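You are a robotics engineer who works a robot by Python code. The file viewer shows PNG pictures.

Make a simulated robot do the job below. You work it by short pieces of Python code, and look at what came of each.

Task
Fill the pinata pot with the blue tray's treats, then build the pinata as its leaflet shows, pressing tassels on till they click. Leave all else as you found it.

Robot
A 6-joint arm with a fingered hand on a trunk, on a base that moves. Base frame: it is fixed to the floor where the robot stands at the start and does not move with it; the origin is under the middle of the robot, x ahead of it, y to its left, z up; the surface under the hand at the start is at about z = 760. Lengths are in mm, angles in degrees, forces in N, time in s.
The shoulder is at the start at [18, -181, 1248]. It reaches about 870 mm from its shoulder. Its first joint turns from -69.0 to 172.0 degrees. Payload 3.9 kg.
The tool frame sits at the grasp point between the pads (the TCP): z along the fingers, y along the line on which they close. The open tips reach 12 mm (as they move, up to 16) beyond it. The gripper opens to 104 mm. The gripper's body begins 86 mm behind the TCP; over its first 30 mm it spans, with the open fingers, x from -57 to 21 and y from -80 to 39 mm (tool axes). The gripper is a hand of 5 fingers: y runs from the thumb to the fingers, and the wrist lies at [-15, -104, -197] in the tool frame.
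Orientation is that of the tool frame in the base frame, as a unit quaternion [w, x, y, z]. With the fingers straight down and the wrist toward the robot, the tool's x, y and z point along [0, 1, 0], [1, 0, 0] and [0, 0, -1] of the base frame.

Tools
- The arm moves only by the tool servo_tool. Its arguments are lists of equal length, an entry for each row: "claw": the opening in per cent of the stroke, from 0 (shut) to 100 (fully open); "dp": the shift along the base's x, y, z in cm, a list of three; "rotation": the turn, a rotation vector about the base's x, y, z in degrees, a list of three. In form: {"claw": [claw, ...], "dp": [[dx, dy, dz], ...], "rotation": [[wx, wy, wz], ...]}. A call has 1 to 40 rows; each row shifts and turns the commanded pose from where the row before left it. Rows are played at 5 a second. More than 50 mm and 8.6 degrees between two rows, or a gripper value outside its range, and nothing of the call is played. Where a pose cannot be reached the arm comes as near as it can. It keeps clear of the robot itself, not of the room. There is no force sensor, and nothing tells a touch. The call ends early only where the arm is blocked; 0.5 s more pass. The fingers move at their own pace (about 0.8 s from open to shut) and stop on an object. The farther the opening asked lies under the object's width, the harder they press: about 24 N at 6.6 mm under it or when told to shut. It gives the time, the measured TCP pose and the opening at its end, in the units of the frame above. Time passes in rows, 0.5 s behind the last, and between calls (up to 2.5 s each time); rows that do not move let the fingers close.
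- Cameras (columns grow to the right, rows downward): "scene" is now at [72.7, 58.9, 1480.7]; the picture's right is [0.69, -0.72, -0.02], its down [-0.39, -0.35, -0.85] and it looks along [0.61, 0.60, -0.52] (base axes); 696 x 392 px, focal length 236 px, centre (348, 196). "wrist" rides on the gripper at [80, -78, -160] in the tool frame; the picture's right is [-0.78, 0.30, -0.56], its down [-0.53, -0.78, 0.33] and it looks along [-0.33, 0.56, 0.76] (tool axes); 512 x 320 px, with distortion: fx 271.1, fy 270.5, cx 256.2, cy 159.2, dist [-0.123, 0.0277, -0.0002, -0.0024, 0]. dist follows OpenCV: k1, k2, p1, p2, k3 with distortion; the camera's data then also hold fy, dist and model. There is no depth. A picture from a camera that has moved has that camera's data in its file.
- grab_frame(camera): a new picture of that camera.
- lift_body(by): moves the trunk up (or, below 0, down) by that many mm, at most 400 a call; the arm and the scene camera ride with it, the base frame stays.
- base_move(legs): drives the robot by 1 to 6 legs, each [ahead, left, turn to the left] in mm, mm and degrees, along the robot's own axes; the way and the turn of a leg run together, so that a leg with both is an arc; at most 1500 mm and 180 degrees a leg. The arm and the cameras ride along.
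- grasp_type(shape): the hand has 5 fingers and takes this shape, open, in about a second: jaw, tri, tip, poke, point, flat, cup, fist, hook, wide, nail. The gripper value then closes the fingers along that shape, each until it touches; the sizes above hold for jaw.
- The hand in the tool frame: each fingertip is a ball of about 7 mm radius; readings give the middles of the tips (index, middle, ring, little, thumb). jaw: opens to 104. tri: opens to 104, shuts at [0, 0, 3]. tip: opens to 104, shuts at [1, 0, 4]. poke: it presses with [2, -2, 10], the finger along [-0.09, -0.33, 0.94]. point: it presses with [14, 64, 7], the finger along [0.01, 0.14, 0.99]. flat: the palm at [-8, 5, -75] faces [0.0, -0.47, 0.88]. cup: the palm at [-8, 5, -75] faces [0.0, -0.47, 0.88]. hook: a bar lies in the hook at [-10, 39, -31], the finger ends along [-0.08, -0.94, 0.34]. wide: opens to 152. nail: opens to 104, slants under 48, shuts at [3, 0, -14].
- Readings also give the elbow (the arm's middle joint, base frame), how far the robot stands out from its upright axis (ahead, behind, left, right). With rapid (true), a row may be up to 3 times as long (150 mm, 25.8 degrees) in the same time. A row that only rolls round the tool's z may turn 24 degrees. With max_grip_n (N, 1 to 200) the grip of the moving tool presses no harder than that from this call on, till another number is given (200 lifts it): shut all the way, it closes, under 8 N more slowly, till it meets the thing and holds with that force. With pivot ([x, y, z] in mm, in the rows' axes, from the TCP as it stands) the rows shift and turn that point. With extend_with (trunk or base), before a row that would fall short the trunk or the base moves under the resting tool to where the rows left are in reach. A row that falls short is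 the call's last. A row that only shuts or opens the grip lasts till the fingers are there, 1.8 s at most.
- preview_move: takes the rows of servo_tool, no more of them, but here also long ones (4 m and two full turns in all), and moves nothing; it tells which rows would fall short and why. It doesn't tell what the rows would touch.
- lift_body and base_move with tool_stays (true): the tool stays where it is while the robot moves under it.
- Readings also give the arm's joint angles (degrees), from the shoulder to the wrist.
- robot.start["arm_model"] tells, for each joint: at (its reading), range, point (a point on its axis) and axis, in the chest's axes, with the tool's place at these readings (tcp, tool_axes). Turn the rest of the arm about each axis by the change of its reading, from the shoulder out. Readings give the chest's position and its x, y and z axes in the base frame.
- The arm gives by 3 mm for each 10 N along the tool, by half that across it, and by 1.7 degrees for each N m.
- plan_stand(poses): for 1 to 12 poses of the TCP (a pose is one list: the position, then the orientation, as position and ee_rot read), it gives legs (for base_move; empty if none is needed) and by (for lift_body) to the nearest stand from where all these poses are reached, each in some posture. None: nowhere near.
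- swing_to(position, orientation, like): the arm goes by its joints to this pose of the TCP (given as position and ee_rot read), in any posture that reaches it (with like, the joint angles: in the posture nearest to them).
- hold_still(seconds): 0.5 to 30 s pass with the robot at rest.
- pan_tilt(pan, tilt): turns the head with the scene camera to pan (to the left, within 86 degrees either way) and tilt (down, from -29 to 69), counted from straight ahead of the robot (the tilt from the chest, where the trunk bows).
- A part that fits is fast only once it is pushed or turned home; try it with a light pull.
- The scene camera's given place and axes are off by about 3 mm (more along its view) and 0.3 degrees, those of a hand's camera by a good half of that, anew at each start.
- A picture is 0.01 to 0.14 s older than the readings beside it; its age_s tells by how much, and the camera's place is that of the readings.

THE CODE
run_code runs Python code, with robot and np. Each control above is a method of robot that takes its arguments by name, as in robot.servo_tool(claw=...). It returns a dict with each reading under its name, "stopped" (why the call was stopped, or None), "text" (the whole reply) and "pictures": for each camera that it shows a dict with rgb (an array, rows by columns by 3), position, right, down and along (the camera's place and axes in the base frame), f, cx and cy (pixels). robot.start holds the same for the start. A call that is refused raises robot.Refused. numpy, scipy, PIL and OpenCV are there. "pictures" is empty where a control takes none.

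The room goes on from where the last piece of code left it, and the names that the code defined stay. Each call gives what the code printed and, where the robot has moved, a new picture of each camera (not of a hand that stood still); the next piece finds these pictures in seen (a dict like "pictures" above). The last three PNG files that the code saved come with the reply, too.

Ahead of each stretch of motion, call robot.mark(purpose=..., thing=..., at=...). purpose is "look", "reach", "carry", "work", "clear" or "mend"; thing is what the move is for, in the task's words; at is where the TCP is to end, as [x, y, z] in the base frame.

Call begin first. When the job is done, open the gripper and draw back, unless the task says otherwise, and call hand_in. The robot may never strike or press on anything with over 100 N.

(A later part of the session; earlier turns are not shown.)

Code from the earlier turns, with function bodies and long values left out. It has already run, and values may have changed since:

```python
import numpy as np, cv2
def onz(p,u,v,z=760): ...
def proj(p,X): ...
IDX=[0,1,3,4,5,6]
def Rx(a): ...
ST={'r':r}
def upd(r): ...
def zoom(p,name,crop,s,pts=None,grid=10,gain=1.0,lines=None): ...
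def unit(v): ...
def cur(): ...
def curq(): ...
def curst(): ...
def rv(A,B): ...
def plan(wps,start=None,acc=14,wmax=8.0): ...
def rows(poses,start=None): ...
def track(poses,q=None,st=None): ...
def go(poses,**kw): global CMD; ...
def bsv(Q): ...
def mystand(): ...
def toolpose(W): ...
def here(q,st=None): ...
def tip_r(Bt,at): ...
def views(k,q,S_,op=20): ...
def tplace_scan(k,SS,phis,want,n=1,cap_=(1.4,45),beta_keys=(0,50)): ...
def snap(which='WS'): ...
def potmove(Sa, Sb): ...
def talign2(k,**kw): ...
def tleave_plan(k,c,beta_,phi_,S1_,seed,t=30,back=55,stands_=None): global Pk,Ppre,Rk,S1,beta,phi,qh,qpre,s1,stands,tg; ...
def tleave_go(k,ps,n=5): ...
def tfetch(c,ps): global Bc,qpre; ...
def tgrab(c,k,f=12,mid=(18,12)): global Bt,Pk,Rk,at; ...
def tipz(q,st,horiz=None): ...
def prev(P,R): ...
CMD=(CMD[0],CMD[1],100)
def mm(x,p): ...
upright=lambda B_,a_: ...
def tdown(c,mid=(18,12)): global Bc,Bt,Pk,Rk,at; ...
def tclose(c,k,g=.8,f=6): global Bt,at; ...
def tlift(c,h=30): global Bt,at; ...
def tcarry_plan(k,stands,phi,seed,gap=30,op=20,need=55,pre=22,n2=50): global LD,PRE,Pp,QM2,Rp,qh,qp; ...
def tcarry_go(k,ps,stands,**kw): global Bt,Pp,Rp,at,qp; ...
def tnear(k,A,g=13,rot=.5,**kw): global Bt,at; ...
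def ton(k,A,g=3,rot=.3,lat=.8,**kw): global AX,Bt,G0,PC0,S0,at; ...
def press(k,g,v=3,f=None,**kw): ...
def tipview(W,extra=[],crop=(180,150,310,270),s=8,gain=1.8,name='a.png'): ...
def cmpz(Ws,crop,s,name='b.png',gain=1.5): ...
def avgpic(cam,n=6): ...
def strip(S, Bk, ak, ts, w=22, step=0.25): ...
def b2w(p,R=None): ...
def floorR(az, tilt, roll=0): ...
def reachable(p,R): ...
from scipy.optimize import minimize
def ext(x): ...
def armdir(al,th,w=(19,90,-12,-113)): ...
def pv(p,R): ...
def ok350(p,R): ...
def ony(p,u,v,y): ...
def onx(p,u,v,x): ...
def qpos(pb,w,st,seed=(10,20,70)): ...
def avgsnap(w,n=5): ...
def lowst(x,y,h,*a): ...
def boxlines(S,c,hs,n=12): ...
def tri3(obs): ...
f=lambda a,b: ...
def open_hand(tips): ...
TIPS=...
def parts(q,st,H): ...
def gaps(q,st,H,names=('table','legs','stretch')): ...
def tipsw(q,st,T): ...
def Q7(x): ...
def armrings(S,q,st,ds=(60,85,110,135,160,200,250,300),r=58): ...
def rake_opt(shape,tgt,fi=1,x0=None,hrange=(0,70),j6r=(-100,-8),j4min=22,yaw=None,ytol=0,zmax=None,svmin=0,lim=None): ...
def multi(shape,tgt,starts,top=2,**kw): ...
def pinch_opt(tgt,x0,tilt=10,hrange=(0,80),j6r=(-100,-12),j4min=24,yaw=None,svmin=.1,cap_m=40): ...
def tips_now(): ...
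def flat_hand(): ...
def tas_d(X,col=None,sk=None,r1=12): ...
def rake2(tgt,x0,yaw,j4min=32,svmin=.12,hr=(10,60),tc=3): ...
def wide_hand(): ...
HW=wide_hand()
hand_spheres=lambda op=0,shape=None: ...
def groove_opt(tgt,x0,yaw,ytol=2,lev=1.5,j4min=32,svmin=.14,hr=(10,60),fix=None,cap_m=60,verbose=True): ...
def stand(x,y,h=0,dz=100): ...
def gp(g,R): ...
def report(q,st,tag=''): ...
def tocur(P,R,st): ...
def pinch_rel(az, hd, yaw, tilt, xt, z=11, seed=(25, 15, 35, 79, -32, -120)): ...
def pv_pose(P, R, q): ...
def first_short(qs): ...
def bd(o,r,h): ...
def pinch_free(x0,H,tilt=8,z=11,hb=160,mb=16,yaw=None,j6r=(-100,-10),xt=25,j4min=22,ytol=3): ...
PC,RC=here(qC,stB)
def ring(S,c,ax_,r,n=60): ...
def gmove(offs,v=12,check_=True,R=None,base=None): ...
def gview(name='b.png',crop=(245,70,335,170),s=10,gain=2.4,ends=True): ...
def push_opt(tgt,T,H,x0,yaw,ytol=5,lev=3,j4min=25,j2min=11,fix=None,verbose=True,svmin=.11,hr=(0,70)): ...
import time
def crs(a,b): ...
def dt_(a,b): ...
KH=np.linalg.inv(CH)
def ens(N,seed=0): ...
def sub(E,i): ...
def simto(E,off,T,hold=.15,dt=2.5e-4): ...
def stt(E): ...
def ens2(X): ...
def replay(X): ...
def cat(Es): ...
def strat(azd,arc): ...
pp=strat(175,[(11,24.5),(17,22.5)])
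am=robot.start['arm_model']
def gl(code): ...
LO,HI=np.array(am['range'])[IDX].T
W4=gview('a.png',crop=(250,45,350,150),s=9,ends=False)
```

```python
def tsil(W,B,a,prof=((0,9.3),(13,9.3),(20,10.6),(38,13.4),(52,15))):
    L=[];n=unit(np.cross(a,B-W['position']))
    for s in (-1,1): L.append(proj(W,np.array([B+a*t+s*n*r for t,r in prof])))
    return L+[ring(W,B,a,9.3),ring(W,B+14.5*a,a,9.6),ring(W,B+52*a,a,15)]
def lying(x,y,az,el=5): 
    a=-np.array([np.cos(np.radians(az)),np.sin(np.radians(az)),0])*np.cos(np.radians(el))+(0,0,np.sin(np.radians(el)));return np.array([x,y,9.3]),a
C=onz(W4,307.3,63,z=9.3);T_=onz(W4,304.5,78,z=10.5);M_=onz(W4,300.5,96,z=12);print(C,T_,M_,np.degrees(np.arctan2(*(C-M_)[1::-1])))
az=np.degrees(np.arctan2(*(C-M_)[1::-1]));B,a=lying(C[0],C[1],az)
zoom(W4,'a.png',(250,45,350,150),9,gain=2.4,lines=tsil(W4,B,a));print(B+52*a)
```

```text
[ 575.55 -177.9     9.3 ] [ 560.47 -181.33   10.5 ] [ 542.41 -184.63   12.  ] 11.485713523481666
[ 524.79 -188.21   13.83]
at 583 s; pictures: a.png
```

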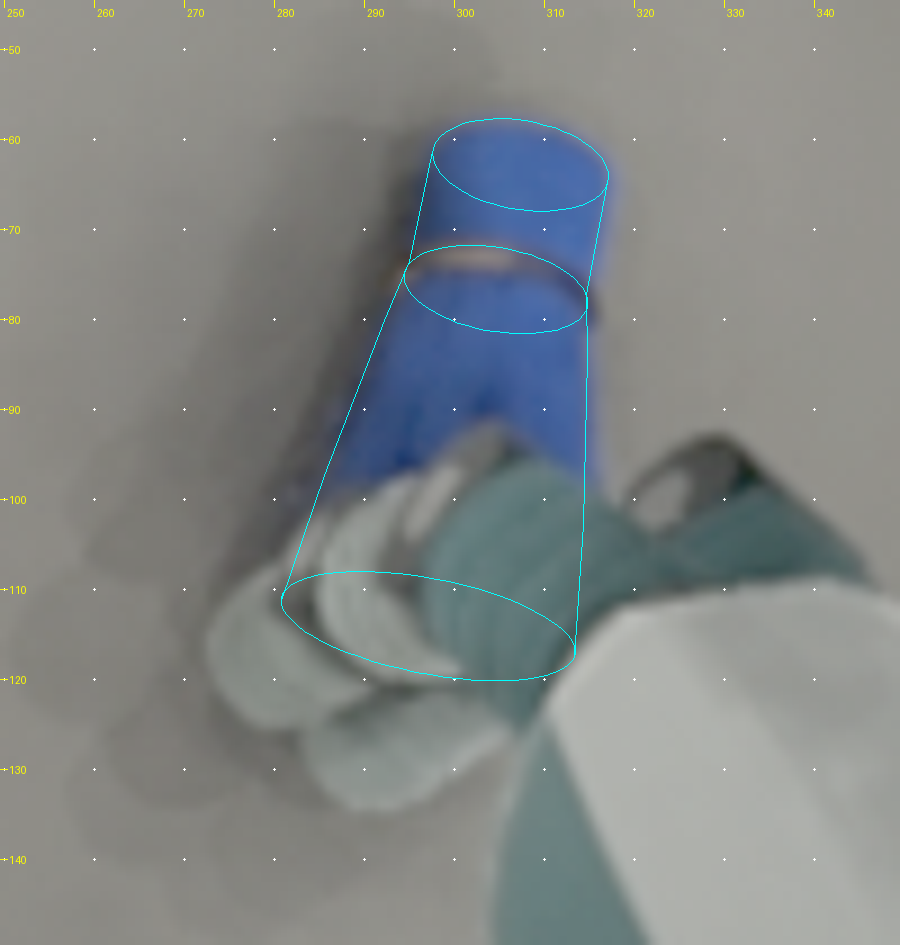

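```python
TCOL=np.array([575.5,-178.5,9.3]);TSK=np.array([525,-189,13.8])
FL=np.array(TIPS['flat'],float);ft=FL;HF=flat_hand()
def hook_opt(tgt,x0,j4min=22,j2min=11,fix=None,svmin=.1,hr=(0,70),faz=None,ftol=10,slope=None,verbose=True):
    def un(x): return Q7(x[3:9]),lowst(*x[:3])
    def cons(x):
        q,st=un(x);g=gaps(q,st,HF[::2]);t=tipsw(q,st,FL);p,R=here(q,st);fd=R@np.array([0,.88,.47]);c=[]
        if faz is not None: e=(np.degrees(np.arctan2(fd[1],fd[0]))-faz+180)%360-180;c=[ftol-e,ftol+e]
        if slope is not None: c.append(np.degrees(np.arctan2(-fd[2],fd[0]))-slope)
        return np.array([v-x[9] for v in g.values()]+list(t[:,2]-10)+[(bsv(q[None])[0]-svmin)*500]+c)/10
    def eq(x):
        q,st=un(x);return (tipsw(q,st,FL[1:2])[0]-tgt)/10
    bb=[(-300,90),(-400,500),hr] if fix is None else [(v-.01,v+.01) for v in fix]
    r=minimize(lambda x:-x[9]/10,x0,method='SLSQP',constraints=[dict(type='ineq',fun=cons),dict(type='eq',fun=eq)],bounds=bb+[(-60,160),(j2min,100),(j4min,120),(-155,155),(-100,-10),(-163,163),(-80,60)],options=dict(maxiter=150,ftol=1e-4))
    q,st=un(r.x);t=tipsw(q,st,FL);p,R=here(q,st)
    if verbose: print(np.round(tgt),'margin %.1f'%r.x[9],'ok' if np.abs(eq(r.x)).max()<.05 and cons(r.x).min()>-.05 else 'BAD','base',r.x[:3].round(),'q',q[IDX].round(),'sv %.3f'%bsv(q[None])[0],'tips',t[[0,2]].round().tolist(),'finger',(R@np.array([0,.88,.47])).round(2),{k[0][:3]+'/'+k[1]:round(v) for k,v in gaps(q,st,HF).items() if v<r.x[9]+8})
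    return r.x
xs0=np.r_[-18,-44,45,27,14,29,-12,-27,61,10.];bnow=mystand()[:3];print(bnow)
for t_ in [(586,-176,19),(583,-176,22),(590,-176,14)]:
    for fx in (None,bnow):
        for j4 in (25,15): hook_opt(np.array(t_,float),xs0,fix=fx,j4min=j4,svmin=.08)
```

```text
(-18.1, -43.9, 45.2)
[ 586. -176.   19.] margin 17.2 ok base [-28. -46.  39.] q [ 38.  13.  25.  10. -21.  72.] sv 0.141 tips [[594.0, -157.0, 32.0], [567.0, -190.0, 24.0]] finger [ 0.52 -0.3  -0.8 ] {'tab/upper': 17, 'str/hand': 18, 'str/wrist': 17}
[ 586. -176.   19.] margin 18.2 ok base [-36. -63.  42.] q [ 39.  14.  21.  11. -15.  94.] sv 0.094 tips [[599.0, -163.0, 35.0], [564.0, -184.0, 21.0]] finger [ 0.47 -0.35 -0.81] {'tab/upper': 18, 'str/hand': 21, 'str/wrist': 18}
[ 586. -176.   19.] margin 11.6 ok base [-18. -44.  45.] q [ 30.  15.  26.  -2. -20.  58.] sv 0.162 tips [[584.0, -153.0, 26.0], [577.0, -196.0, 28.0]] finger [ 0.63 -0.18 -0.75] {'tab/upper': 12, 'str/hand': 11, 'str/wrist': 16}
[ 586. -176.   19.] margin 12.6 ok base [-18. -44.  45.] q [ 29.  15.  29.   7. -16.  78.] sv 0.189 tips [[592.0, -156.0, 31.0], [569.0, -191.0, 23.0]] finger [ 0.59 -0.27 -0.76] {'tab/upper': 13, 'str/hand': 15, 'str/wrist': 13}
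[ 583. -176.   22.] margin 23.0 ok base [-34. -44.  39.] q [ 37.  13.  25.   6. -22.  75.] sv 0.148 tips [[591.0, -157.0, 34.0], [565.0, -190.0, 27.0]] finger [ 0.53 -0.31 -0.78] {'tab/upper': 23, 'str/hand': 23, 'str/wrist': 23}
[ 583. -176.   22.] margin 23.4 ok base [-37. -45.  40.] q [ 39.  13.  22.   5. -19.  82.] sv 0.120 tips [[592.0, -158.0, 35.0], [563.0, -188.0, 26.0]] finger [ 0.52 -0.33 -0.78] {'tab/upper': 23, 'str/hand': 25, 'str/wrist': 23}
[ 583. -176.   22.] margin 14.5 ok base [-18. -44.  45.] q [ 29.  15.  27. -10. -22.  60.] sv 0.168 tips [[578.0, -153.0, 27.0], [576.0, -196.0, 33.0]] finger [ 0.64 -0.18 -0.74] {'tab/upper': 14, 'str/hand': 14}
[ 583. -176.   22.] margin 14.5 ok base [-18. -44.  45.] q [ 29.  15.  27. -10. -22.  60.] sv 0.168 tips [[578.0, -153.0, 27.0], [576.0, -196.0, 33.0]] finger [ 0.64 -0.18 -0.74] {'tab/upper': 14, 'str/hand': 14}
[ 590. -176.   14.] margin 8.9 ok base [-21. -64.  41.] q [ 37.  13.  25.  15. -14.  98.] sv 0.126 tips [[604.0, -166.0, 31.0], [567.0, -181.0, 15.0]] finger [ 0.44 -0.33 -0.83] {'tab/upper': 9, 'str/hand': 14, 'str/wrist': 9}
[ 590. -176.   14.] margin 9.6 ok base [-27. -79.  45.] q [ 38.  14.  21.  15. -11. 102.] sv 0.085 tips [[604.0, -166.0, 31.0], [567.0, -181.0, 15.0]] finger [ 0.45 -0.33 -0.83] {'tab/upper': 10, 'str/hand': 15, 'str/wrist': 10}
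[ 590. -176.   14.] margin 5.3 ok base [-18. -44.  45.] q [ 33.  17.  25.  18. -19.  57.] sv 0.123 tips [[594.0, -155.0, 25.0], [575.0, -194.0, 20.0]] finger [ 0.58 -0.22 -0.78] {'tab/upper': 5, 'str/hand': 7, 'str/wrist': 5}
[ 590. -176.   14.] margin 5.3 ok base [-18. -44.  45.] q [ 33.  16.  24.  15. -18.  56.] sv 0.115 tips [[592.0, -155.0, 24.0], [576.0, -194.0, 21.0]] finger [ 0.59 -0.21 -0.78] {'tab/upper': 5, 'str/hand': 7, 'str/wrist': 5}
at 583 s; pictures: none, as the robot has not moved
```

```python
def two_opt(T,H,i,j,ti,dj,x0,j4min=22,j2min=11,fix=None,svmin=.09,hr=(0,70),tol=(4,50,1.5),verbose=True):
    T=np.array(T,float);ti=np.array(ti,float);tol=np.array(tol,float)
    def un(x): return Q7(x[3:9]),lowst(*x[:3])
    def cons(x):
        q,st=un(x);g=gaps(q,st,H[::2]);t=tipsw(q,st,T);e=t[j]-t[i]-dj
        return np.array([v-x[9] for v in g.values()]+list(t[:,2]-9)+[(bsv(q[None])[0]-svmin)*500]+list(3*(tol-e))+list(3*(tol+e)))/10
    def eq(x):
        q,st=un(x);return (tipsw(q,st,T[i:i+1])[0]-ti)/10
    bb=[(-300,90),(-400,500),hr] if fix is None else [(v-.01,v+.01) for v in fix]
    r=minimize(lambda x:-x[9]/10,x0,method='SLSQP',constraints=[dict(type='ineq',fun=cons),dict(type='eq',fun=eq)],bounds=bb+[(-60,160),(j2min,100),(j4min,120),(-155,155),(-100,-10),(-163,163),(-80,60)],options=dict(maxiter=150,ftol=1e-4))
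    q,st=un(r.x);t=tipsw(q,st,T);p,R=here(q,st)
    if verbose: print('margin %.1f'%r.x[9],'ok' if np.abs(eq(r.x)).max()<.05 and cons(r.x).min()>-.05 else 'BAD','base',r.x[:3].round(),'q',q[IDX].round(),'sv %.3f'%bsv(q[None])[0],'tips',t[:3].round().tolist(),'ty',(R@np.array([0,.88,.47])).round(2),{k[0][:3]+'/'+k[1]:round(v) for k,v in gaps(q,st,H).items() if v<r.x[9]+5})
    return r.x
print('wide far edge idx/mid, mid/ring');two_opt(TIPS['wide'],HW,1,0,(581,-186,22),np.array([-3,17,0]),xs0);two_opt(TIPS['wide'],HW,1,2,(578,-169,22),np.array([3,-17,0]),xs0)
print('wide neck idx/mid, mid/ring');two_opt(TIPS['wide'],HW,1,0,(561,-190,24),np.array([-3,17,0]),xs0,tol=(6,50,1.5));two_opt(TIPS['wide'],HW,1,2,(558,-173,24),np.array([3,-17,0]),xs0,tol=(6,50,1.5))
print('flat tilted idx/mid, mid/ring');two_opt(FL,HF,1,0,(586,-192,13),np.array([-5,21,9]),xs0);two_opt(FL,HF,1,2,(582,-163,13),np.array([0,-21,9]),xs0)
print('flat mid/ring, middle further back');two_opt(FL,HF,1,2,(590,-163,16),np.array([-8,-21,5]),xs0);two_opt(FL,HF,1,2,(594,-165,17),np.array([-12,-20,3]),xs0);
```

```text
wide far edge idx/mid, mid/ring
margin -2.6 ok base [ -2. -53.  38.] q [ 37.  12.  22.  -9. -22.  49.] sv 0.125 tips [[582.0, -169.0, 21.0], [581.0, -186.0, 22.0], [583.0, -203.0, 26.0]] ty [ 0.62 -0.16 -0.77] {'tab/upper': -3, 'str/hand': -3}
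margin 0.0 ok base [-11. -47.  41.] q [ 33.  13.  23.  -2. -14.  57.] sv 0.122 tips [[581.0, -152.0, 23.0], [578.0, -169.0, 22.0], [577.0, -186.0, 23.0]] ty [ 0.67 -0.14 -0.73] {'str/hand': 1, 'str/wrist': 0}
wide neck idx/mid, mid/ring
margin 4.7 ok base [-15. -45.  43.] q [ 31.  14.  26.  -9. -23.  62.] sv 0.160 tips [[564.0, -173.0, 23.0], [561.0, -190.0, 24.0], [561.0, -207.0, 28.0]] ty [ 0.62 -0.23 -0.75] {'str/hand': 4}
margin 9.2 ok base [-19. -40.  43.] q [ 29.  14.  24. -17. -12.  81.] sv 0.090 tips [[563.0, -157.0, 25.0], [558.0, -173.0, 24.0], [555.0, -190.0, 26.0]] ty [ 0.67 -0.22 -0.71] {'str/hand': 9, 'str/wrist': 11}
flat tilted idx/mid, mid/ring
margin 0.5 ok base [ -8. -47.  42.] q [ 33.  14.  22.  -4. -19.  59.] sv 0.122 tips [[585.0, -169.0, 21.0], [586.0, -192.0, 13.0], [576.0, -211.0, 22.0]] ty [ 0.61 -0.21 -0.76] {'tab/upper': 2, 'str/hand': 0, 'str/wrist': 3}
margin 4.5 ok base [-11. -47.  45.] q [ 30.  14.  22. -10. -13.  51.] sv 0.099 tips [[574.0, -141.0, 19.0], [582.0, -163.0, 13.0], [578.0, -184.0, 23.0]] ty [ 0.66 -0.05 -0.74] {'tab/upper': 7, 'str/hand': 4, 'str/wrist': 5}
flat mid/ring, middle further back
margin 10.6 ok base [-13. -46.  40.] q [ 34.  12.  24.  -3. -16.  62.] sv 0.135 tips [[590.0, -141.0, 26.0], [590.0, -163.0, 16.0], [578.0, -182.0, 23.0]] ty [ 0.64 -0.17 -0.74] {'tab/upper': 11, 'str/hand': 14, 'str/wrist': 11}
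margin 11.5 ok base [-18. -47.  37.] q [ 38.  11.  22.   4. -16.  66.] sv 0.119 tips [[598.0, -145.0, 29.0], [594.0, -165.0, 17.0], [578.0, -182.0, 22.0]] ty [ 0.6  -0.22 -0.76] {'tab/upper': 12, 'str/hand': 16, 'str/wrist': 12}
at 583 s; pictures: none, as the robot has not moved
```

```python
print(cur()[0],curq()[IDX],mystand(),ST['r']['time_s'])
def ens3(N,col,az,seed=0,sp=1.3):
    g=np.random.default_rng(seed);U=lambda a,b:g.uniform(a,b,N)
    E=dict(L=U(42,50),Rs=U(11.8,14.5),mu=U(.8,1.2),muf=U(.7,1.4),tc=U(20,27),rn=U(9,10.5),rr=U(.02,.15))
    el=np.arctan((E['Rs']-9.3)/E['L']);az=np.radians(az+U(-2,2));a=np.c_[-np.cos(az)*np.cos(el),-np.sin(az)*np.cos(el),np.sin(el)];B=np.c_[col[0]+U(-sp,sp),col[1]+U(-sp,sp),9.3*np.cos(el)]
    E.update(a=a,x=B+a*E['tc'][:,None],v=np.zeros((N,3)),w=np.zeros((N,3)),dz=U(-sp,sp),h=np.zeros((N,3)),hv=np.zeros((N,3)),c=np.zeros((N,3)));return E
def sim3(E,SP,tgt,T,hold=.1,dt=4e-4,k=2.):
    # SP (N,K,4): spheres on the hand; tgt: shift of the hand
    N,K=SP.shape[:2];m=6e-6;I=m*150;n1=int(T/dt);c0=E['c'].copy();tgt=np.array(tgt,float)
    x,a,v,w,h,hv=[E[q] for q in 'x a v w h hv'.split()];s=E.get('s',np.zeros((N,K+5,3)));L,Rs,rn,tc=[E[q][:,None] for q in ('L','Rs','rn','tc')]
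    mu=np.c_[np.tile(E['muf'][:,None],(1,K)),np.tile(E['mu'][:,None],(1,5))];o=np.ones((N,1))
    PT=np.stack([np.c_[0*o,0*o],np.c_[0*o,9.3*o],np.c_[14*o,9.3*o],np.c_[14.01*o,rn],np.c_[L,Rs],np.c_[L,0*o]],1);A_=PT[:,None,:-1];D_=(PT[:,1:]-PT[:,:-1])[:,None];DD=dt_(D_,D_);ar=np.arange(N)[:,None];a2=np.arange(K)[None];S0_=SP[...,:3]+E['dz'][:,None,None]*np.array([0,0,1.]);Fm=np.zeros(N)
    for i in range(n1+int(hold/dt)):
        u=min(1,i/n1);c=c0+(tgt-c0)*(u*u*(3-2*u));B=x-a*tc
        fp=h[:,None]+S0_;d=fp-B[:,None];t=dt_(d,a[:,None]);rv_=d-t[...,None]*a[:,None];r=np.sqrt(dt_(rv_,rv_))+1e-9;q=np.stack([t,r],-1)[:,:,None]-A_
        e=q-np.clip(dt_(q,D_)/DD,0,1)[...,None]*D_;ds=np.sqrt(dt_(e,e))+1e-9;j=ds.argmin(-1);e=e[ar,a2,j];ds=ds[ar,a2,j]
        nf=-(e[...,:1]*a[:,None]+e[...,1:]*rv_/r[...,None])/ds[...,None];pf=fp+nf*ds[...,None]
        dn=a*a[:,2:]-[0,0,1];dn/=np.sqrt(dt_(dn,dn))[:,None]+1e-6;sd=crs(a,dn);e1=B+a*L
        pl=np.stack([B+dn*9.3,B+a*14+dn*rn,e1+dn*Rs,e1+(-.5*dn+.866*sd)*Rs,e1+(-.5*dn-.866*sd)*Rs],1)
        p=np.concatenate([pf,pl],1);n=np.concatenate([nf,np.broadcast_to([0,0,1.],(N,5,3))],1);pen=np.c_[SP[...,3]-ds,-pl[...,2]];rr=p-x[:,None]
        vr=v[:,None]+crs(w[:,None],rr);vr[:,:K]-=hv[:,None];vn=dt_(vr,n);vt=vr-vn[...,None]*n
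        Fn=np.maximum(k*pen-.002*vn,0)*(pen>0);s=s+vt*dt;s-=dt_(s,n)[...,None]*n;Ft=-k*.7*s-.001*vt;sc=np.minimum(1,mu*Fn/(np.sqrt(dt_(Ft,Ft))+1e-12))[...,None];Ft*=sc;s=np.where(sc<1,-Ft/(k*.7),s)
        F=Fn[...,None]*n+Ft;v=v+dt*(F.sum(1)/m-[0,0,9810]);w=w+dt*crs(rr,F).sum(1)/I;wn=np.sqrt(dt_(w,w))+1e-9;w=w*np.maximum(0,1-dt*E['rr']*m*9810/I/wn)[:,None];x=x+v*dt;a=a+crs(w,a)*dt;a/=np.sqrt(dt_(a,a))[:,None]
        Fh=F[:,:K].sum(1);Fm=np.maximum(Fm,np.sqrt(dt_(Fh,Fh)));hv=hv+dt*(-Fh+(c-h)@KH-.04*hv)/5e-4;h=h+hv*dt
    E.update(x=x,a=a,v=v,w=w,h=h,hv=hv,s=s,c=c,Fm=Fm);return E
def st3(E):
    a=E['a'];B=E['x']-a*E['tc'][:,None];return B,np.degrees(np.arctan2(-a[:,1],-a[:,0])),np.degrees(np.arcsin(-a[:,2]))
def fing(t,fd,n=5,step=4.5): return np.array([np.r_[t-fd*step*i,7+.15*i] for i in range(n)])
fd=unit(np.array([.6,-.22,-.77]));ax=np.array([np.cos(np.radians(11.5)),np.sin(np.radians(11.5)),0]);nn=np.array([-ax[1],ax[0],0]);Z3=np.array([0,0,1.])
t0=time.time();n_=24;cases=[(e_,z_) for z_ in (21,17) for e_ in (-7,-5.5,-4,-2.5,-1)]
SP=np.repeat(np.array([fing(TCOL*[1,1,0]+ax*(12 if z_>20 else 15)+nn*(e_+(0 if z_>20 else -1.5))+Z3*z_,fd) for e_,z_ in cases]),n_,0)
E=cat([ens3(n_,TCOL,11.5) for _ in cases]);out=[]
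for s_ in (20,35,50): E=sim3(E,SP,-ax*s_,.5);out.append((*st3(E),E['Fm']))
for i,cs in enumerate(cases):
    sl=slice(n_*i,n_*i+n_);print(cs,[(np.percentile(o[0][sl,0],[10,50,90]).round().astype(int).tolist(),np.percentile(o[0][sl,1],[10,50,90]).round().astype(int).tolist(),np.percentile(o[1][sl],[10,50,90]).round().astype(int).tolist()) for o in out[::2]],'F %.1f'%max(np.median(o[3][sl]) for o in out))
print(time.time()-t0)
```

```text
[ 431.7 -163.6   39.3] [ 19.3  12.2  39.5 -17.1 -29.5  66.6] (-18.1, -43.9, 45.2, -351.0) 582.8
(-7, 21) [([564, 565, 571], [-182, -180, -178], [9, 11, 12]), ([534, 535, 555], [-187, -186, -178], [1, 6, 10])] F 0.7
(-5.5, 21) [([563, 564, 565], [-182, -181, -180], [9, 11, 12]), ([534, 534, 536], [-187, -186, -185], [3, 8, 11])] F 0.8
(-4, 21) [([563, 564, 565], [-182, -181, -180], [8, 10, 12]), ([533, 534, 535], [-187, -186, -185], [5, 9, 11])] F 0.9
(-2.5, 21) [([563, 564, 565], [-183, -181, -181], [8, 10, 12]), ([533, 534, 535], [-188, -186, -186], [6, 10, 12])] F 0.9
(-1, 21) [([563, 564, 565], [-182, -181, -181], [9, 11, 13]), ([533, 534, 535], [-188, -187, -186], [9, 11, 13])] F 1.0
(-7, 17) [([563, 564, 566], [-182, -180, -180], [9, 11, 12]), ([534, 535, 537], [-187, -186, -185], [1, 6, 9])] F 0.7
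(-5.5, 17) [([563, 564, 565], [-182, -181, -180], [8, 10, 12]), ([534, 534, 535], [-187, -186, -185], [3, 6, 9])] F 0.8
(-4, 17) [([563, 564, 565], [-182, -181, -180], [8, 10, 11]), ([533, 534, 535], [-187, -186, -185], [4, 9, 11])] F 0.9
(-2.5, 17) [([563, 564, 564], [-183, -182, -181], [7, 10, 12]), ([533, 534, 535], [-188, -186, -186], [7, 10, 12])] F 0.9
(-1, 17) [([563, 564, 564], [-182, -182, -181], [9, 11, 13]), ([533, 534, 535], [-188, -187, -186], [9, 11, 13])] F 0.9
10.958465814590454
at 583 s; pictures: none, as the robot has not moved
```

```python
t0=time.time();n_=24;cases=[(e_,d_) for e_ in (-5,-2.5,0) for d_ in (200,191,183,175,165)]
SP=np.repeat(np.array([fing(TCOL*[1,1,0]+ax*10+nn*e_+Z3*20,fd) for e_,d_ in cases]),n_,0);DV=np.repeat(np.array([[np.cos(np.radians(d_)),np.sin(np.radians(d_)),0] for e_,d_ in cases]),n_,0)
E=cat([ens3(n_,TCOL,11.5) for _ in cases]);out=[]
for s_ in (25,50,75,100): E=sim3(E,SP,DV*s_,.7);out.append((*st3(E),E['Fm']))
pc=lambda v:np.percentile(v,[10,50,90]).round().astype(int).tolist()
for i,cs in enumerate(cases):
    sl=slice(n_*i,n_*i+n_);print(cs,[(pc(o[0][sl,0]),pc(o[0][sl,1]),pc(o[1][sl])) for o in out[1::2]])
print(time.time()-t0)
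```

```text
(-5, 200) [([533, 534, 535], [-195, -193, -191], [-10, -5, 0]), ([490, 491, 492], [-209, -208, -206], [-52, -39, -29])]
(-5, 191) [([531, 532, 533], [-189, -187, -185], [-4, 2, 6]), ([483, 484, 485], [-197, -195, -193], [-26, -16, -5])]
(-5, 183) [([531, 532, 532], [-184, -183, -182], [1, 6, 9]), ([481, 482, 483], [-188, -187, -184], [-2, 5, 10])]
(-5, 175) [([531, 532, 533], [-180, -179, -178], [5, 8, 14]), ([482, 483, 485], [-179, -177, -176], [13, 26, 38])]
(-5, 165) [([533, 534, 535], [-175, -173, -172], [10, 19, 24]), ([488, 490, 513], [-171, -163, -161], [25, 46, 63])]
(-2.5, 200) [([532, 533, 534], [-194, -193, -191], [-9, 2, 8]), ([487, 488, 490], [-208, -206, -204], [-39, -21, -8])]
(-2.5, 191) [([531, 531, 532], [-189, -188, -186], [1, 6, 10]), ([481, 482, 483], [-197, -196, -194], [-10, 1, 8])]
(-2.5, 183) [([530, 531, 532], [-184, -183, -182], [8, 11, 16]), ([481, 482, 483], [-189, -188, -186], [10, 19, 30])]
(-2.5, 175) [([531, 532, 533], [-180, -178, -177], [12, 17, 24]), ([483, 484, 488], [-179, -176, -175], [32, 43, 59])]
(-2.5, 165) [([533, 534, 536], [-173, -171, -170], [19, 26, 36]), ([489, 491, 525], [-170, -161, -160], [26, 61, 79])]
(0, 200) [([531, 532, 533], [-193, -193, -191], [1, 7, 12]), ([485, 486, 487], [-208, -206, -205], [-20, -4, 5])]
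(0, 191) [([530, 531, 532], [-188, -187, -186], [10, 14, 17]), ([481, 482, 483], [-199, -198, -196], [10, 15, 24])]
(0, 183) [([530, 531, 532], [-183, -182, -181], [16, 20, 26]), ([482, 483, 485], [-189, -187, -186], [31, 39, 53])]
(0, 175) [([531, 532, 533], [-178, -176, -176], [23, 28, 37]), ([484, 486, 504], [-177, -175, -174], [37, 57, 76])]
(0, 165) [([534, 535, 544], [-173, -169, -168], [22, 35, 45]), ([490, 507, 543], [-172, -162, -158], [22, 74, 81])]
32.62736225128174
at 583 s; pictures: none, as the robot has not moved
```

```python
x=xs0.copy();XS=[]
for t_,fa in [((586,-178,20),-22),((570,-182,20),-24),((555,-186,20),-26),((540,-190,20),-28),((520,-194,20),-32),((500,-196,20),-36)]:
    x=hook_opt(np.array(t_,float),x,fix=bnow,j4min=25,svmin=.14,faz=fa,ftol=4,slope=50);XS.append(x)
print('free base')
x=xs0.copy()
for t_,fa in [((540,-190,20),-28),((500,-196,20),-36),((460,-185,20),-42),((420,-165,20),-45),((380,-140,20),-45)]:
    x=hook_opt(np.array(t_,float),x,j4min=30,svmin=.17,faz=fa,ftol=4,slope=50,j2min=14)
```

```text
[ 586. -178.   20.] margin 13.2 ok base [-18. -44.  45.] q [ 29.  15.  27.   2. -14.  85.] sv 0.159 tips [[593.0, -159.0, 33.0], [568.0, -193.0, 24.0]] finger [ 0.59 -0.29 -0.75] {'tab/upper': 13, 'str/hand': 15, 'str/wrist': 13}
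[ 570. -182.   20.] margin 18.7 ok base [-18. -44.  45.] q [ 26.  14.  32.  -2. -19.  87.] sv 0.197 tips [[576.0, -162.0, 31.0], [552.0, -197.0, 25.0]] finger [ 0.58 -0.31 -0.75] {'tab/upper': 19, 'leg/fore': 26, 'str/hand': 19, 'str/wrist': 19}
[ 555. -186.   20.] margin 23.4 ok base [-18. -44.  45.] q [ 25.  13.  31. -17. -17. 101.] sv 0.143 tips [[561.0, -166.0, 31.0], [537.0, -201.0, 25.0]] finger [ 0.59 -0.34 -0.72] {'tab/upper': 23, 'str/hand': 23, 'str/wrist': 25}
[ 540. -190.   20.] margin 27.1 ok base [-18. -44.  45.] q [ 23.  12.  33. -20. -21. 101.] sv 0.172 tips [[546.0, -169.0, 29.0], [523.0, -205.0, 27.0]] finger [ 0.59 -0.37 -0.72] {'tab/upper': 27, 'leg/hand': 35, 'leg/wrist': 35, 'str/hand': 26, 'str/wrist': 31}
[ 520. -194.   20.] margin 30.0 ok base [-18. -44.  45.] q [ 21.  11.  39. -13. -32.  86.] sv 0.278 tips [[525.0, -171.0, 26.0], [505.0, -209.0, 30.0]] finger [ 0.54 -0.39 -0.74] {'tab/upper': 30, 'leg/hand': 35, 'str/hand': 30}
[ 500. -196.   20.] margin 29.6 ok base [-18. -44.  45.] q [ 20.  11.  44.  -7. -41.  74.] sv 0.347 tips [[504.0, -173.0, 25.0], [488.0, -212.0, 33.0]] finger [ 0.47 -0.4  -0.78] {'tab/upper': 32, 'leg/hand': 30, 'str/hand': 30}
free base
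[ 540. -190.   20.] margin 30.9 ok base [-32. -43.  49.] q [ 26.  14.  30. -10. -29.  77.] sv 0.205 tips [[541.0, -167.0, 25.0], [528.0, -207.0, 32.0]] finger [ 0.57 -0.36 -0.74] {'tab/upper': 31, 'str/hand': 31}
[ 500. -196.   20.] margin 37.1 ok base [-38. -42.  55.] q [ 23.  14.  30.  -9. -41.  69.] sv 0.215 tips [[498.0, -172.0, 20.0], [493.0, -211.0, 37.0]] finger [ 0.51 -0.43 -0.74] {'tab/upper': 37, 'leg/hand': 37, 'str/hand': 37}
[ 460. -185.   20.] margin 42.5 ok base [-36. -41.  68.] q [ 16.  15.  31.  -3. -50.  36.] sv 0.217 tips [[444.0, -167.0, 18.0], [469.0, -195.0, 40.0]] finger [ 0.41 -0.37 -0.83] {'tab/upper': 43, 'leg/hand': 43, 'str/hand': 43}
[ 420. -165.   20.] margin 36.6 ok base [-43. -38.  70.] q [ 14.  14.  37.   0. -58.  33.] sv 0.276 tips [[404.0, -147.0, 19.0], [430.0, -174.0, 39.0]] finger [ 0.34 -0.39 -0.85] {'leg/hand': 37}
[ 380. -140.   20.] margin 41.3 ok base [-62. -32.  70.] q [  8.  14.  47.  -3. -59.   3.] sv 0.381 tips [[358.0, -132.0, 25.0], [399.0, -142.0, 35.0]] finger [ 0.21 -0.24 -0.94] {'leg/hand': 40}
at 583 s; pictures: none, as the robot has not moved
```

```python
xa=hook_opt(np.array([586,-178,20.]),xs0,fix=bnow,j4min=26,svmin=.165,faz=-19,ftol=2,slope=50)
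RA=here(Q7(xa[3:9]),lowst(*xa[:3]))[1];RB=here(Q7(XS[4][3:9]),lowst(*XS[4][:3]))[1];print(RA.round(2),np.degrees(rv(RC,RA)),np.degrees(rv(RA,RB)))
MT=FL[1].copy()
def fplan(wps,v=12,b=8,H=None,start=None,q=None):
    ps=plan([dict(p=np.array(t,float)-R@MT,R=R,v=v,b=b) for t,R in wps],start=start);Q,E_=track(ps,q=q);st=curst();H=HF if H is None else H
    G=[gaps(q,st,H) for q in Q];m=min(min(g.values()) for g in G);print(len(ps),'rows, clear %.0f'%m,'ik %.4f'%E_.max(),'sv %.2f'%bsv(Q).min(),'j2 %.1f'%Q[:,1].min(),Q[-1][IDX].round());return ps,m,Q
def fmove(wps,v=12,b=8,H=None,lim=8):
    ps,m,Q=fplan(wps,v,b,H);t=robot.preview_move(**rows(ps))['text'].split('\n')[0];print(t)
    assert m>lim and t.startswith('every');go(ps);P,R_=cur();f=np.array(ST['r']['fingertips']);print('joints',curq()[IDX],'tips',(P+f[:3]@R_.T).round(1).tolist(),f[:3].tolist())
now=CMD[0]+CMD[1]@MT;print(now)
wp=[(now+(0,2,18),RC),((548,-180,56),RA)]
ps,m,Q=fplan(wp,v=18,H=HW);print([round(float((tas_d(p+HW[:,:3]@R.T)-HW[:,3]).min())) for p,R,_ in ps]);p,R,_=ps[-1];print((tas_d(p+HF[:,:3]@R.T)-HF[:,3]).min(),min(gaps(Q[-1],curst(),HF).values()),p)
fplan([((586,-178,40),RA),((586,-178,20),RA),((540,-188,20),RA)],start=ps[-1],q=Q[-1]);fplan([((586,-178,20),RA),((520,-194,20),RB)],start=ps[-1],q=Q[-1]);
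```

```text
[ 586. -178.   20.] margin 12.9 ok base [-18. -44.  45.] q [ 29.  15.  27.  -0. -17.  72.] sv 0.165 tips [[588.0, -156.0, 30.0], [572.0, -196.0, 26.0]] finger [ 0.62 -0.24 -0.74] {'tab/upper': 13, 'str/hand': 13, 'str/wrist': 13}
[[ 0.42  0.86 -0.29]
 [ 0.91 -0.38  0.19]
 [ 0.06 -0.34 -0.94]] [ 15.34  -6.34 -19.03] [-8.42  4.66 -4.23]
[ 534.38 -187.91   20.21]
10 rows, clear 5 ik 0.0001 sv 0.31 j2 12.7 [ 11.  15.  58.  -3. -30.  79.]
[12, 17, 18, 19, 21, 22, 24, 26, 27, 28]
26.099530513985815 5.416938294360335 [ 456.48 -127.61   75.04]
10 rows, clear 3 ik 0.0001 sv 0.19 j2 13.5 [ 19.  14.  39.  -7. -19.  81.]
10 rows, clear 9 ik 0.0001 sv 0.19 j2 11.3 [ 21.  11.  40. -12. -32.  86.]
at 583 s; pictures: none, as the robot has not moved
```

```python
def detail(ps,Q,H):
    st=curst()
    for (p,R,_),q in zip(ps,Q): print((p+R@MT).round(),q[IDX].round(),{k[0][:3]+'/'+k[1]:round(v) for k,v in gaps(q,st,H).items() if v<20})
detail(ps,Q,HW)
p2,m2,Q2=fplan([((586,-178,40),RA),((586,-178,20),RA),((540,-188,20),RA)],start=ps[-1],q=Q[-1]);detail(p2,Q2,HF)
```

```text
[ 534. -187.   30.] [ 18.  13.  44. -14. -33.  63.] {'str/hand': 13}
[ 536. -185.   40.] [ 15.  13.  50. -11. -35.  64.] {'str/hand': 9}
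[ 538. -185.   43.] [ 14.  14.  52.  -9. -35.  65.] {'str/hand': 7}
[ 540. -184.   45.] [ 14.  14.  53.  -8. -34.  67.] {'str/hand': 7}
[ 542. -184.   47.] [ 13.  14.  54.  -7. -34.  69.] {'str/hand': 6}
[ 543. -183.   50.] [ 13.  15.  55.  -6. -33.  71.] {'str/hand': 5}
[ 545. -182.   52.] [ 12.  15.  56.  -5. -32.  73.] {'str/hand': 5}
[ 546. -181.   53.] [ 12.  15.  57.  -4. -31.  76.] {'str/hand': 5}
[ 547. -180.   55.] [ 11.  15.  57.  -3. -30.  78.] {'str/hand': 6}
[ 548. -180.   56.] [ 11.  15.  58.  -3. -30.  79.] {'leg/hand': 20, 'leg/wrist': 20, 'str/hand': 6}
10 rows, clear 3 ik 0.0001 sv 0.19 j2 13.5 [ 19.  14.  39.  -7. -19.  81.]
[ 555. -180.   53.] [ 13.  16.  55.  -2. -29.  78.] {'str/hand': 7}
[ 566. -179.   49.] [ 15.  16.  52.  -1. -28.  77.] {'str/hand': 11}
[ 576. -179.   44.] [ 18.  16.  48.   0. -27.  75.] {'leg/fore': 15, 'str/hand': 12}
[ 585. -178.   38.] [ 21.  16.  43.   1. -25.  73.] {'leg/fore': 12, 'str/hand': 13}
[ 586. -178.   27.] [ 25.  16.  35.   1. -21.  72.] {'tab/upper': 17, 'leg/fore': 17, 'str/hand': 13, 'str/wrist': 17}
[ 579. -179.   20.] [ 27.  15.  30.  -0. -18.  73.] {'tab/upper': 16, 'str/hand': 12, 'str/wrist': 12}
[ 569. -182.   20.] [ 24.  15.  33.  -2. -18.  75.] {'str/hand': 9, 'str/wrist': 10}
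[ 558. -184.   20.] [ 22.  14.  36.  -4. -18.  78.] {'str/hand': 7, 'str/wrist': 9}
[ 547. -186.   20.] [ 20.  14.  38.  -6. -19.  80.] {'leg/hand': 14, 'leg/wrist': 14, 'str/hand': 5, 'str/wrist': 7}
[ 540. -188.   20.] [ 19.  14.  39.  -7. -19.  81.] {'leg/hand': 8, 'leg/wrist': 9, 'str/hand': 3, 'str/wrist': 6}
at 583 s; pictures: none, as the robot has not moved
```

```python
def lean(tip,Rref,qref,st=None,want=24,H=None,j2min=11.3,svmin=.165,wr=.05):
    st=curst() if st is None else st;H=HF if H is None else H;tip=np.array(tip,float)
    def cons(x):
        q=Q7(x[:6]);return np.array([v-x[6] for v in gaps(q,st,H[::2]).values()]+[(bsv(q[None])[0]-svmin)*500])/10
    def cost(x): return -x[6]/10+wr*(np.degrees(rv(Rref,here(Q7(x[:6]),st)[1]))**2).sum()/10
    r=minimize(cost,np.r_[qref[IDX],10],method='SLSQP',constraints=[dict(type='ineq',fun=cons),dict(type='eq',fun=lambda x:(tipsw(Q7(x[:6]),st,[MT])[0]-tip)/10)],bounds=[(-60,160),(j2min,100),(24,120),(-155,155),(-100,-10),(-163,163),(-80,want)],options=dict(maxiter=100,ftol=1e-5))
    q=Q7(r.x[:6]);p,R=here(q,st);print(tip,'margin %.0f'%r.x[6],q[IDX].round(),'turn',np.degrees(rv(Rref,R)).round(),'finger',(R@[0,.88,.47]).round(2),'tips',tipsw(q,st,FL[[0,2]]).round().tolist());return R,q
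R1_,q1_=lean((538,-186,40),RC,curq(),H=HW,want=17);R2_,q2_=lean((552,-181,52),RA,q1_,want=18);R3_,q3_=lean((586,-178,38),RA,q2_,want=18);R4_,q4_=lean((560,-184,20),RA,q3_,want=18);R5_,q5_=lean((538,-189,20),RA,q4_,want=20)
wp=[((538,-186,40),R1_),((552,-181,52),R2_)]
ps,m,Q=fplan(wp,v=18,H=HW);print([round(float((tas_d(p+HW[:,:3]@R.T)-HW[:,3]).min())) for p,R,_ in ps]);p,R,_=ps[-1];print((tas_d(p+HF[:,:3]@R.T)-HF[:,3]).min(),p)
p2,m2,Q2=fplan([((586,-178,38),R3_),((586,-178,20),RA),((560,-184,20),R4_),((538,-189,20),R5_)],start=ps[-1],q=Q[-1]);detail(p2,Q2,HF)
```

```text
[ 538. -186.   40.] margin 17 [ 17.  12.  46. -20. -35.  70.] turn [-2. -2. -1.] finger [ 0.64 -0.28 -0.71] tips [[534.0, -163.0, 43.0], [530.0, -204.0, 53.0]]
[ 552. -181.   52.] margin 18 [ 14.  14.  52. -12. -30.  87.] turn [-3. -1. -2.] finger [ 0.63 -0.3  -0.71] tips [[555.0, -159.0, 61.0], [537.0, -198.0, 59.0]]
[ 586. -178.   38.] margin 18 [ 22.  15.  40.  -5. -24.  78.] turn [-1. -1. -1.] finger [ 0.63 -0.26 -0.72] tips [[588.0, -156.0, 47.0], [571.0, -195.0, 45.0]]
[ 560. -184.   20.] margin 18 [ 24.  13.  33. -11. -20.  84.] turn [-2. -0. -1.] finger [ 0.62 -0.29 -0.73] tips [[563.0, -162.0, 29.0], [545.0, -201.0, 27.0]]
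[ 538. -189.   20.] margin 20 [ 21.  12.  35. -19. -21.  93.] turn [-4. -1. -2.] finger [ 0.62 -0.32 -0.72] tips [[541.0, -167.0, 29.0], [523.0, -206.0, 27.0]]
10 rows, clear 16 ik 0.0000 sv 0.29 j2 12.0 [ 14.  14.  52. -12. -30.  87.]
[10, 15, 16, 17, 18, 19, 21, 22, 23, 23]
22.564911410944898 [ 462.27 -124.09   65.83]
9 rows, clear 14 ik 0.0002 sv 0.18 j2 12.1 [ 21.  12.  35. -19. -21.  93.]
[ 560. -180.   49.] [ 16.  14.  50. -10. -28.  85.] {'str/hand': 19}
[ 571. -179.   44.] [ 18.  15.  46.  -8. -27.  83.] {'str/hand': 20}
[ 581. -178.   39.] [ 21.  15.  42.  -6. -25.  80.] {'leg/fore': 20, 'str/hand': 19}
[ 586. -178.   28.] [ 25.  15.  35.  -2. -20.  76.] {'tab/upper': 18, 'leg/fore': 20, 'str/hand': 16, 'str/wrist': 20}
[ 579. -180.   20.] [ 27.  15.  30.  -3. -18.  75.] {'tab/upper': 16, 'str/hand': 14, 'str/wrist': 15}
[ 568. -182.   20.] [ 25.  14.  32.  -8. -19.  81.] {'tab/upper': 20, 'str/hand': 16, 'str/wrist': 18}
[ 557. -185.   20.] [ 23.  13.  33. -12. -20.  85.] {'str/hand': 17}
[ 545. -187.   20.] [ 22.  13.  34. -16. -20.  90.] {'str/hand': 18}
[ 538. -189.   20.] [ 21.  12.  35. -19. -21.  93.] {'str/hand': 19}
at 583 s; pictures: none, as the robot has not moved
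```

```python
robot.mark(purpose='mend',thing='blue tassel on the floor',at=[float(v) for v in np.array([586,-178,20.])-RA@MT])
fmove(wp,v=18,H=HW)
upd(robot.grasp_type(shape='flat'));CMD=(CMD[0],CMD[1],100.)
fmove([((586,-178,36),R3_)],v=18)
def fview(name='a.png',crop=(240,35,350,150),s=8,tas=None,gain=2.4):
    W=avgsnap('W',4);P,R=toolpose(W);f=np.array(ST['r']['fingertips']);L=[ring(W,P+R@t,unit(P+R@t-W['position']),7) for t in f[:3]]
    if tas is not None: L+=tsil(W,*tas)
    zoom(W,name,crop,s,gain=gain,grid=10,lines=L);return W
TB=lying(575.5,-178.5,11.5);W5=fview(tas=TB);print(ST['r']['fingertips'])
```

```text
10 rows, clear 16 ik 0.0000 sv 0.29 j2 12.0 [ 14.  14.  52. -12. -30.  87.]
every row is in reach
t 585.6 at [ 461.6 -123.5   66.8] err [-0.67  0.59  0.97] rot [ 0.15  0.12 -0.12] grip 151.7
joints [ 14.   13.5  53.2 -11.7 -30.6  87.1] tips [[537.8, -155.9, 55.2], [529.4, -170.9, 53.2], [523.8, -186.7, 57.5]] [[5.6, 82.3, -13.8], [-11.6, 82.1, -12.1], [-28.1, 82.8, -17.2]]
3 rows, clear 18 ik 0.0001 sv 0.24 j2 14.1 [ 23.  15.  38.  -5. -23.  79.]
every row is in reach
t 587.8 at [ 494.1 -123.1   53.1] err [-0.64  1.12  0.97] rot [-0.19 -0.17 -0.16] grip 96.0
joints [ 22.2  15.2  40.4  -5.8 -23.9  79.6] tips [[588.2, -154.7, 46.1], [585.5, -178.5, 38.2], [568.3, -194.5, 41.8]] [[11.6, 95.9, -23.8], [-11.3, 105.5, -19.7], [-33.0, 95.9, -21.3]]
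[[11.6, 95.9, -23.8], [-11.3, 105.5, -19.7], [-33.0, 95.9, -21.3], [-55.1, 75.3, -35.9], [41.2, 57.6, -47.5]]
at 588 s; pictures: scene, wrist, a.png
```

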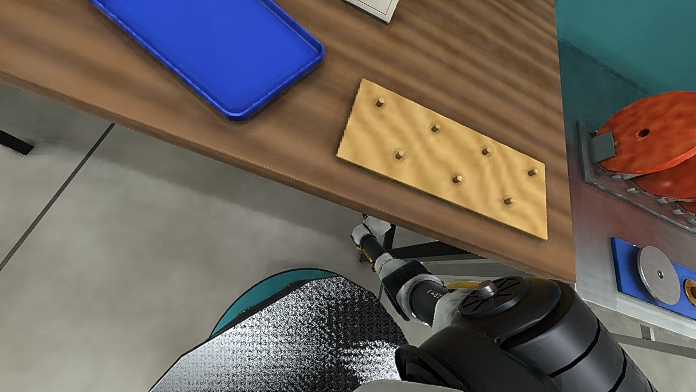

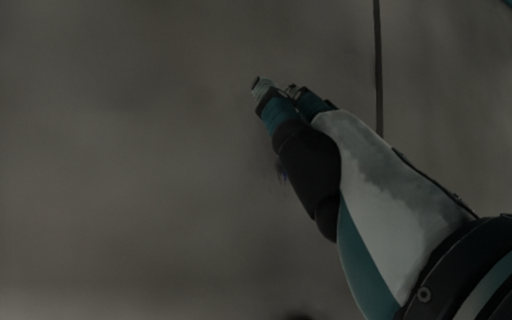

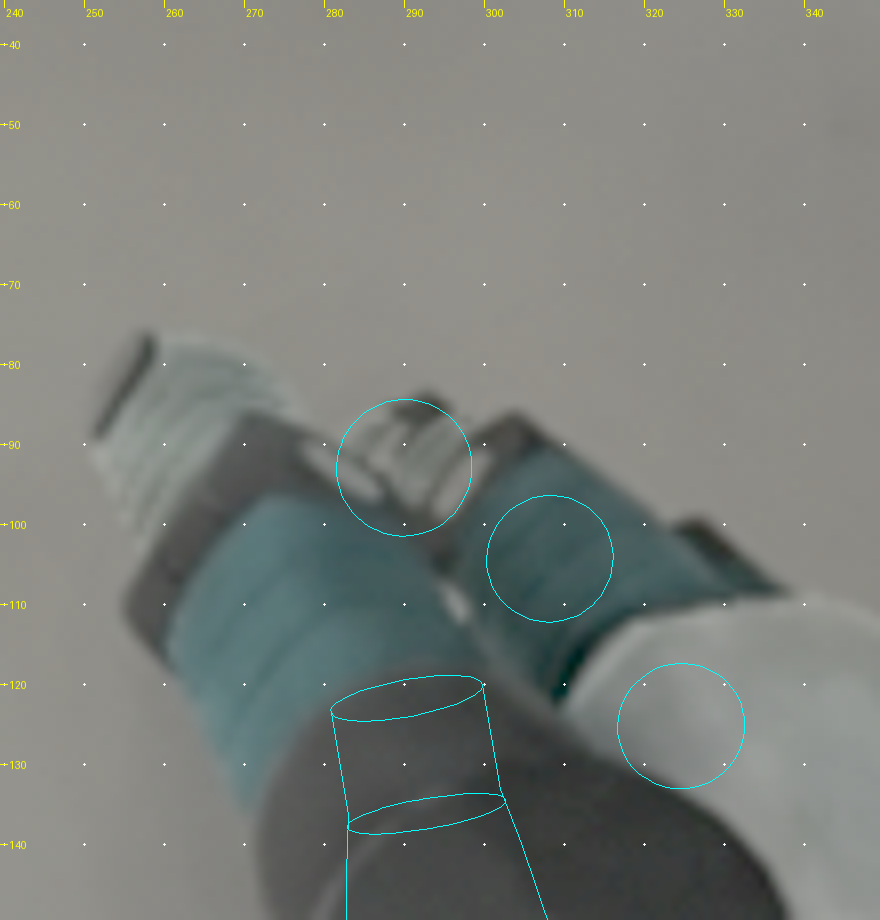

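```python
zoom(W5,'a.png',(250,110,350,210),9,gain=2.6,grid=10,lines=tsil(W5,*TB))
```

```text
at 588 s; pictures: a.png
```

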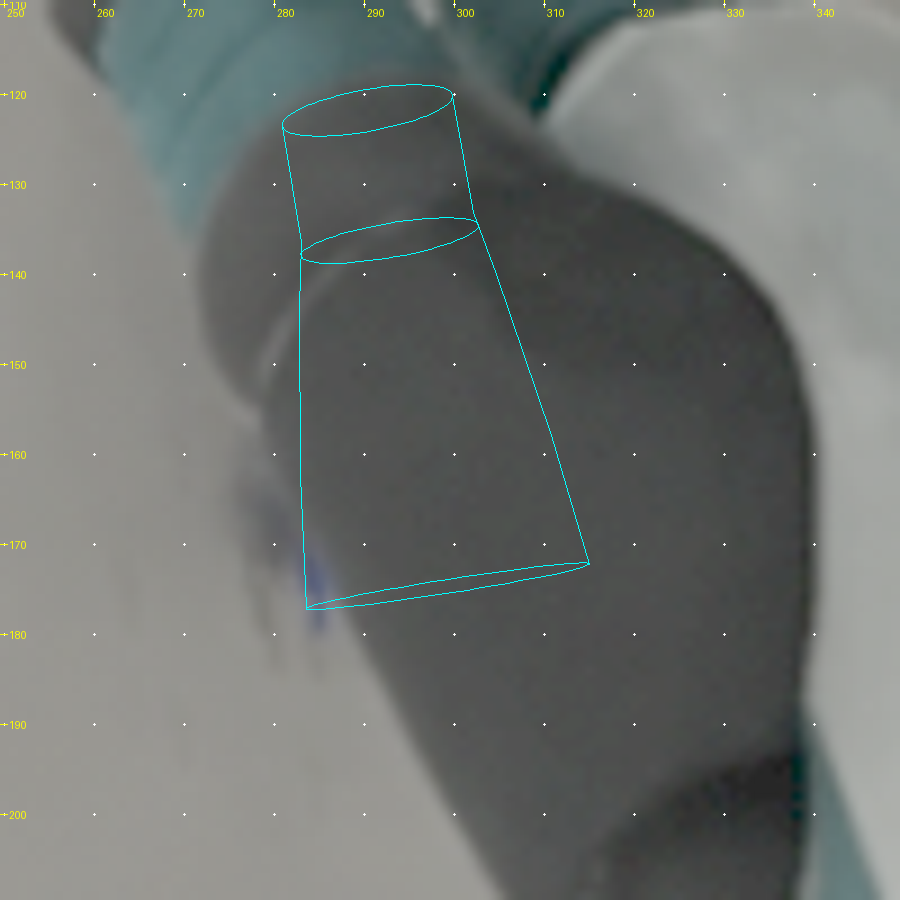

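```python
robot.mark(purpose='mend',thing='blue tassel on the floor',at=[float(v) for v in np.array([540,-189,18.])-R5_@MT])
fmove([((587,-177.8,18),RA),((560,-184,18),R4_),((540,-189,18),R5_)],v=7,b=2)
P,R=cur();tip=P+R@np.array(ST['r']['fingertips'][1]);TB=lying(tip[0]-6.8,tip[1]+.8,6)
W6=fview(crop=(250,90,350,200),tas=TB)
S6=snap('S');print(S6['position'],onz(S6,365,214,0),onz(S6,300,190,0))
```

```text
9 rows, clear 13 ik 0.0001 sv 0.15 j2 12.1 [ 22.  12.  32. -20. -19.  94.]
every row is in reach
t 590.0 at [ 450.6 -130.9   33.4] err [-0.06  0.75  0.93] rot [-0.03  0.06  0.14] grip 96.0
joints [ 21.3  12.   34.2 -20.  -20.2  93.4] tips [[543.7, -165.3, 26.5], [540.3, -189.3, 19.7], [525.2, -205.4, 26.5]] [[11.6, 95.9, -23.8], [-11.3, 105.5, -19.7], [-32.5, 97.5, -24.3]]
[223.08 130.97 993.98] [ 556.49 -162.02    0.  ] [557.89 149.76   0.  ]
at 590 s; pictures: scene, wrist, a.png
```

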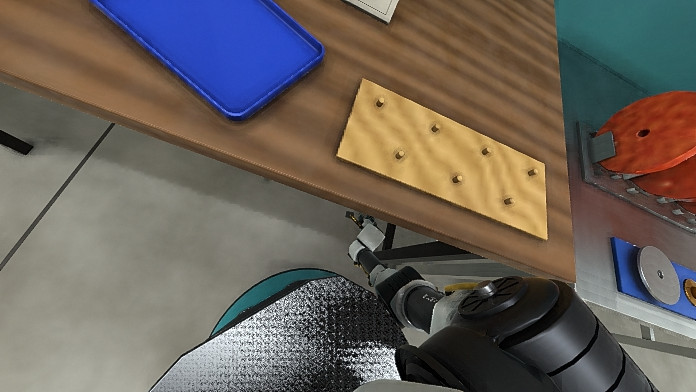

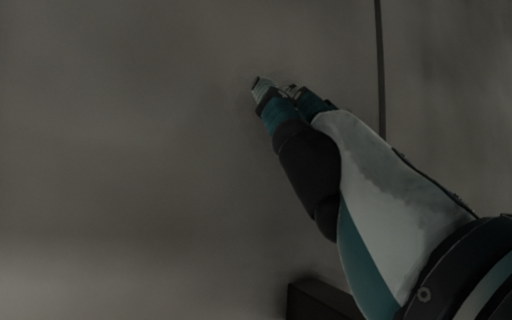

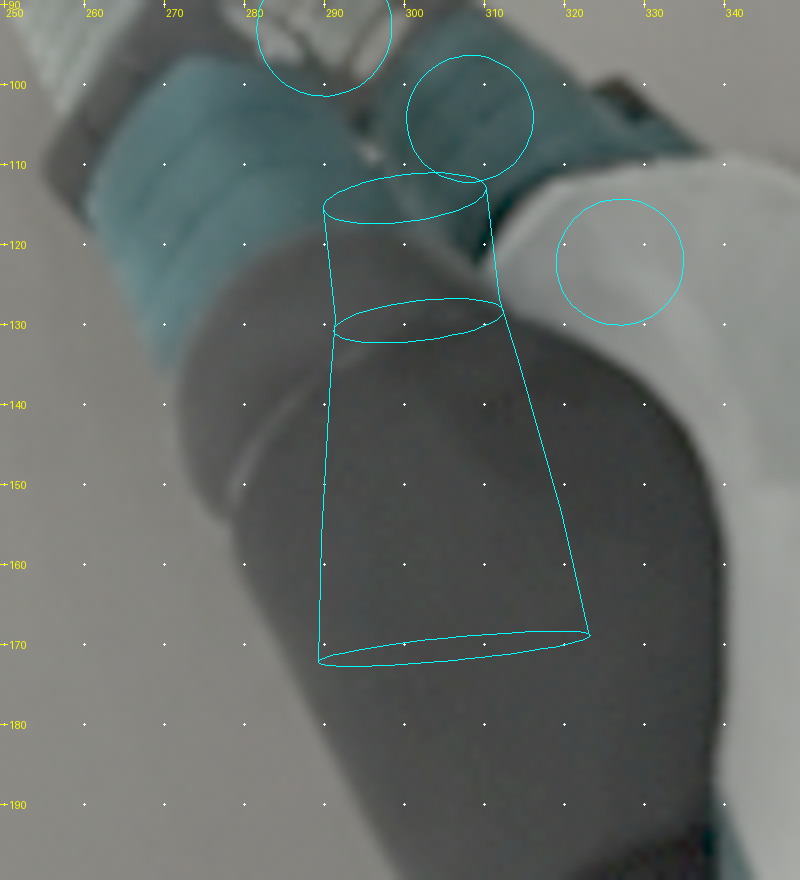

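```python
zoom(W6,'a.png',(230,30,370,210),5,gain=2.6,grid=20,lines=tsil(W6,*lying(575.5,-178.5,11.5)))
S6=avgsnap('S',6);print(proj(S6,np.array([TB[0],TB[0]+52*TB[1]])))
zoom(S6,'b.png',(335,195,405,265),13,gain=2.2,grid=10,lines=tsil(S6,*TB)[:2])
```

```text
[[369.8  220.17]
 [368.58 231.18]]
at 590 s; pictures: a.png, b.png
```

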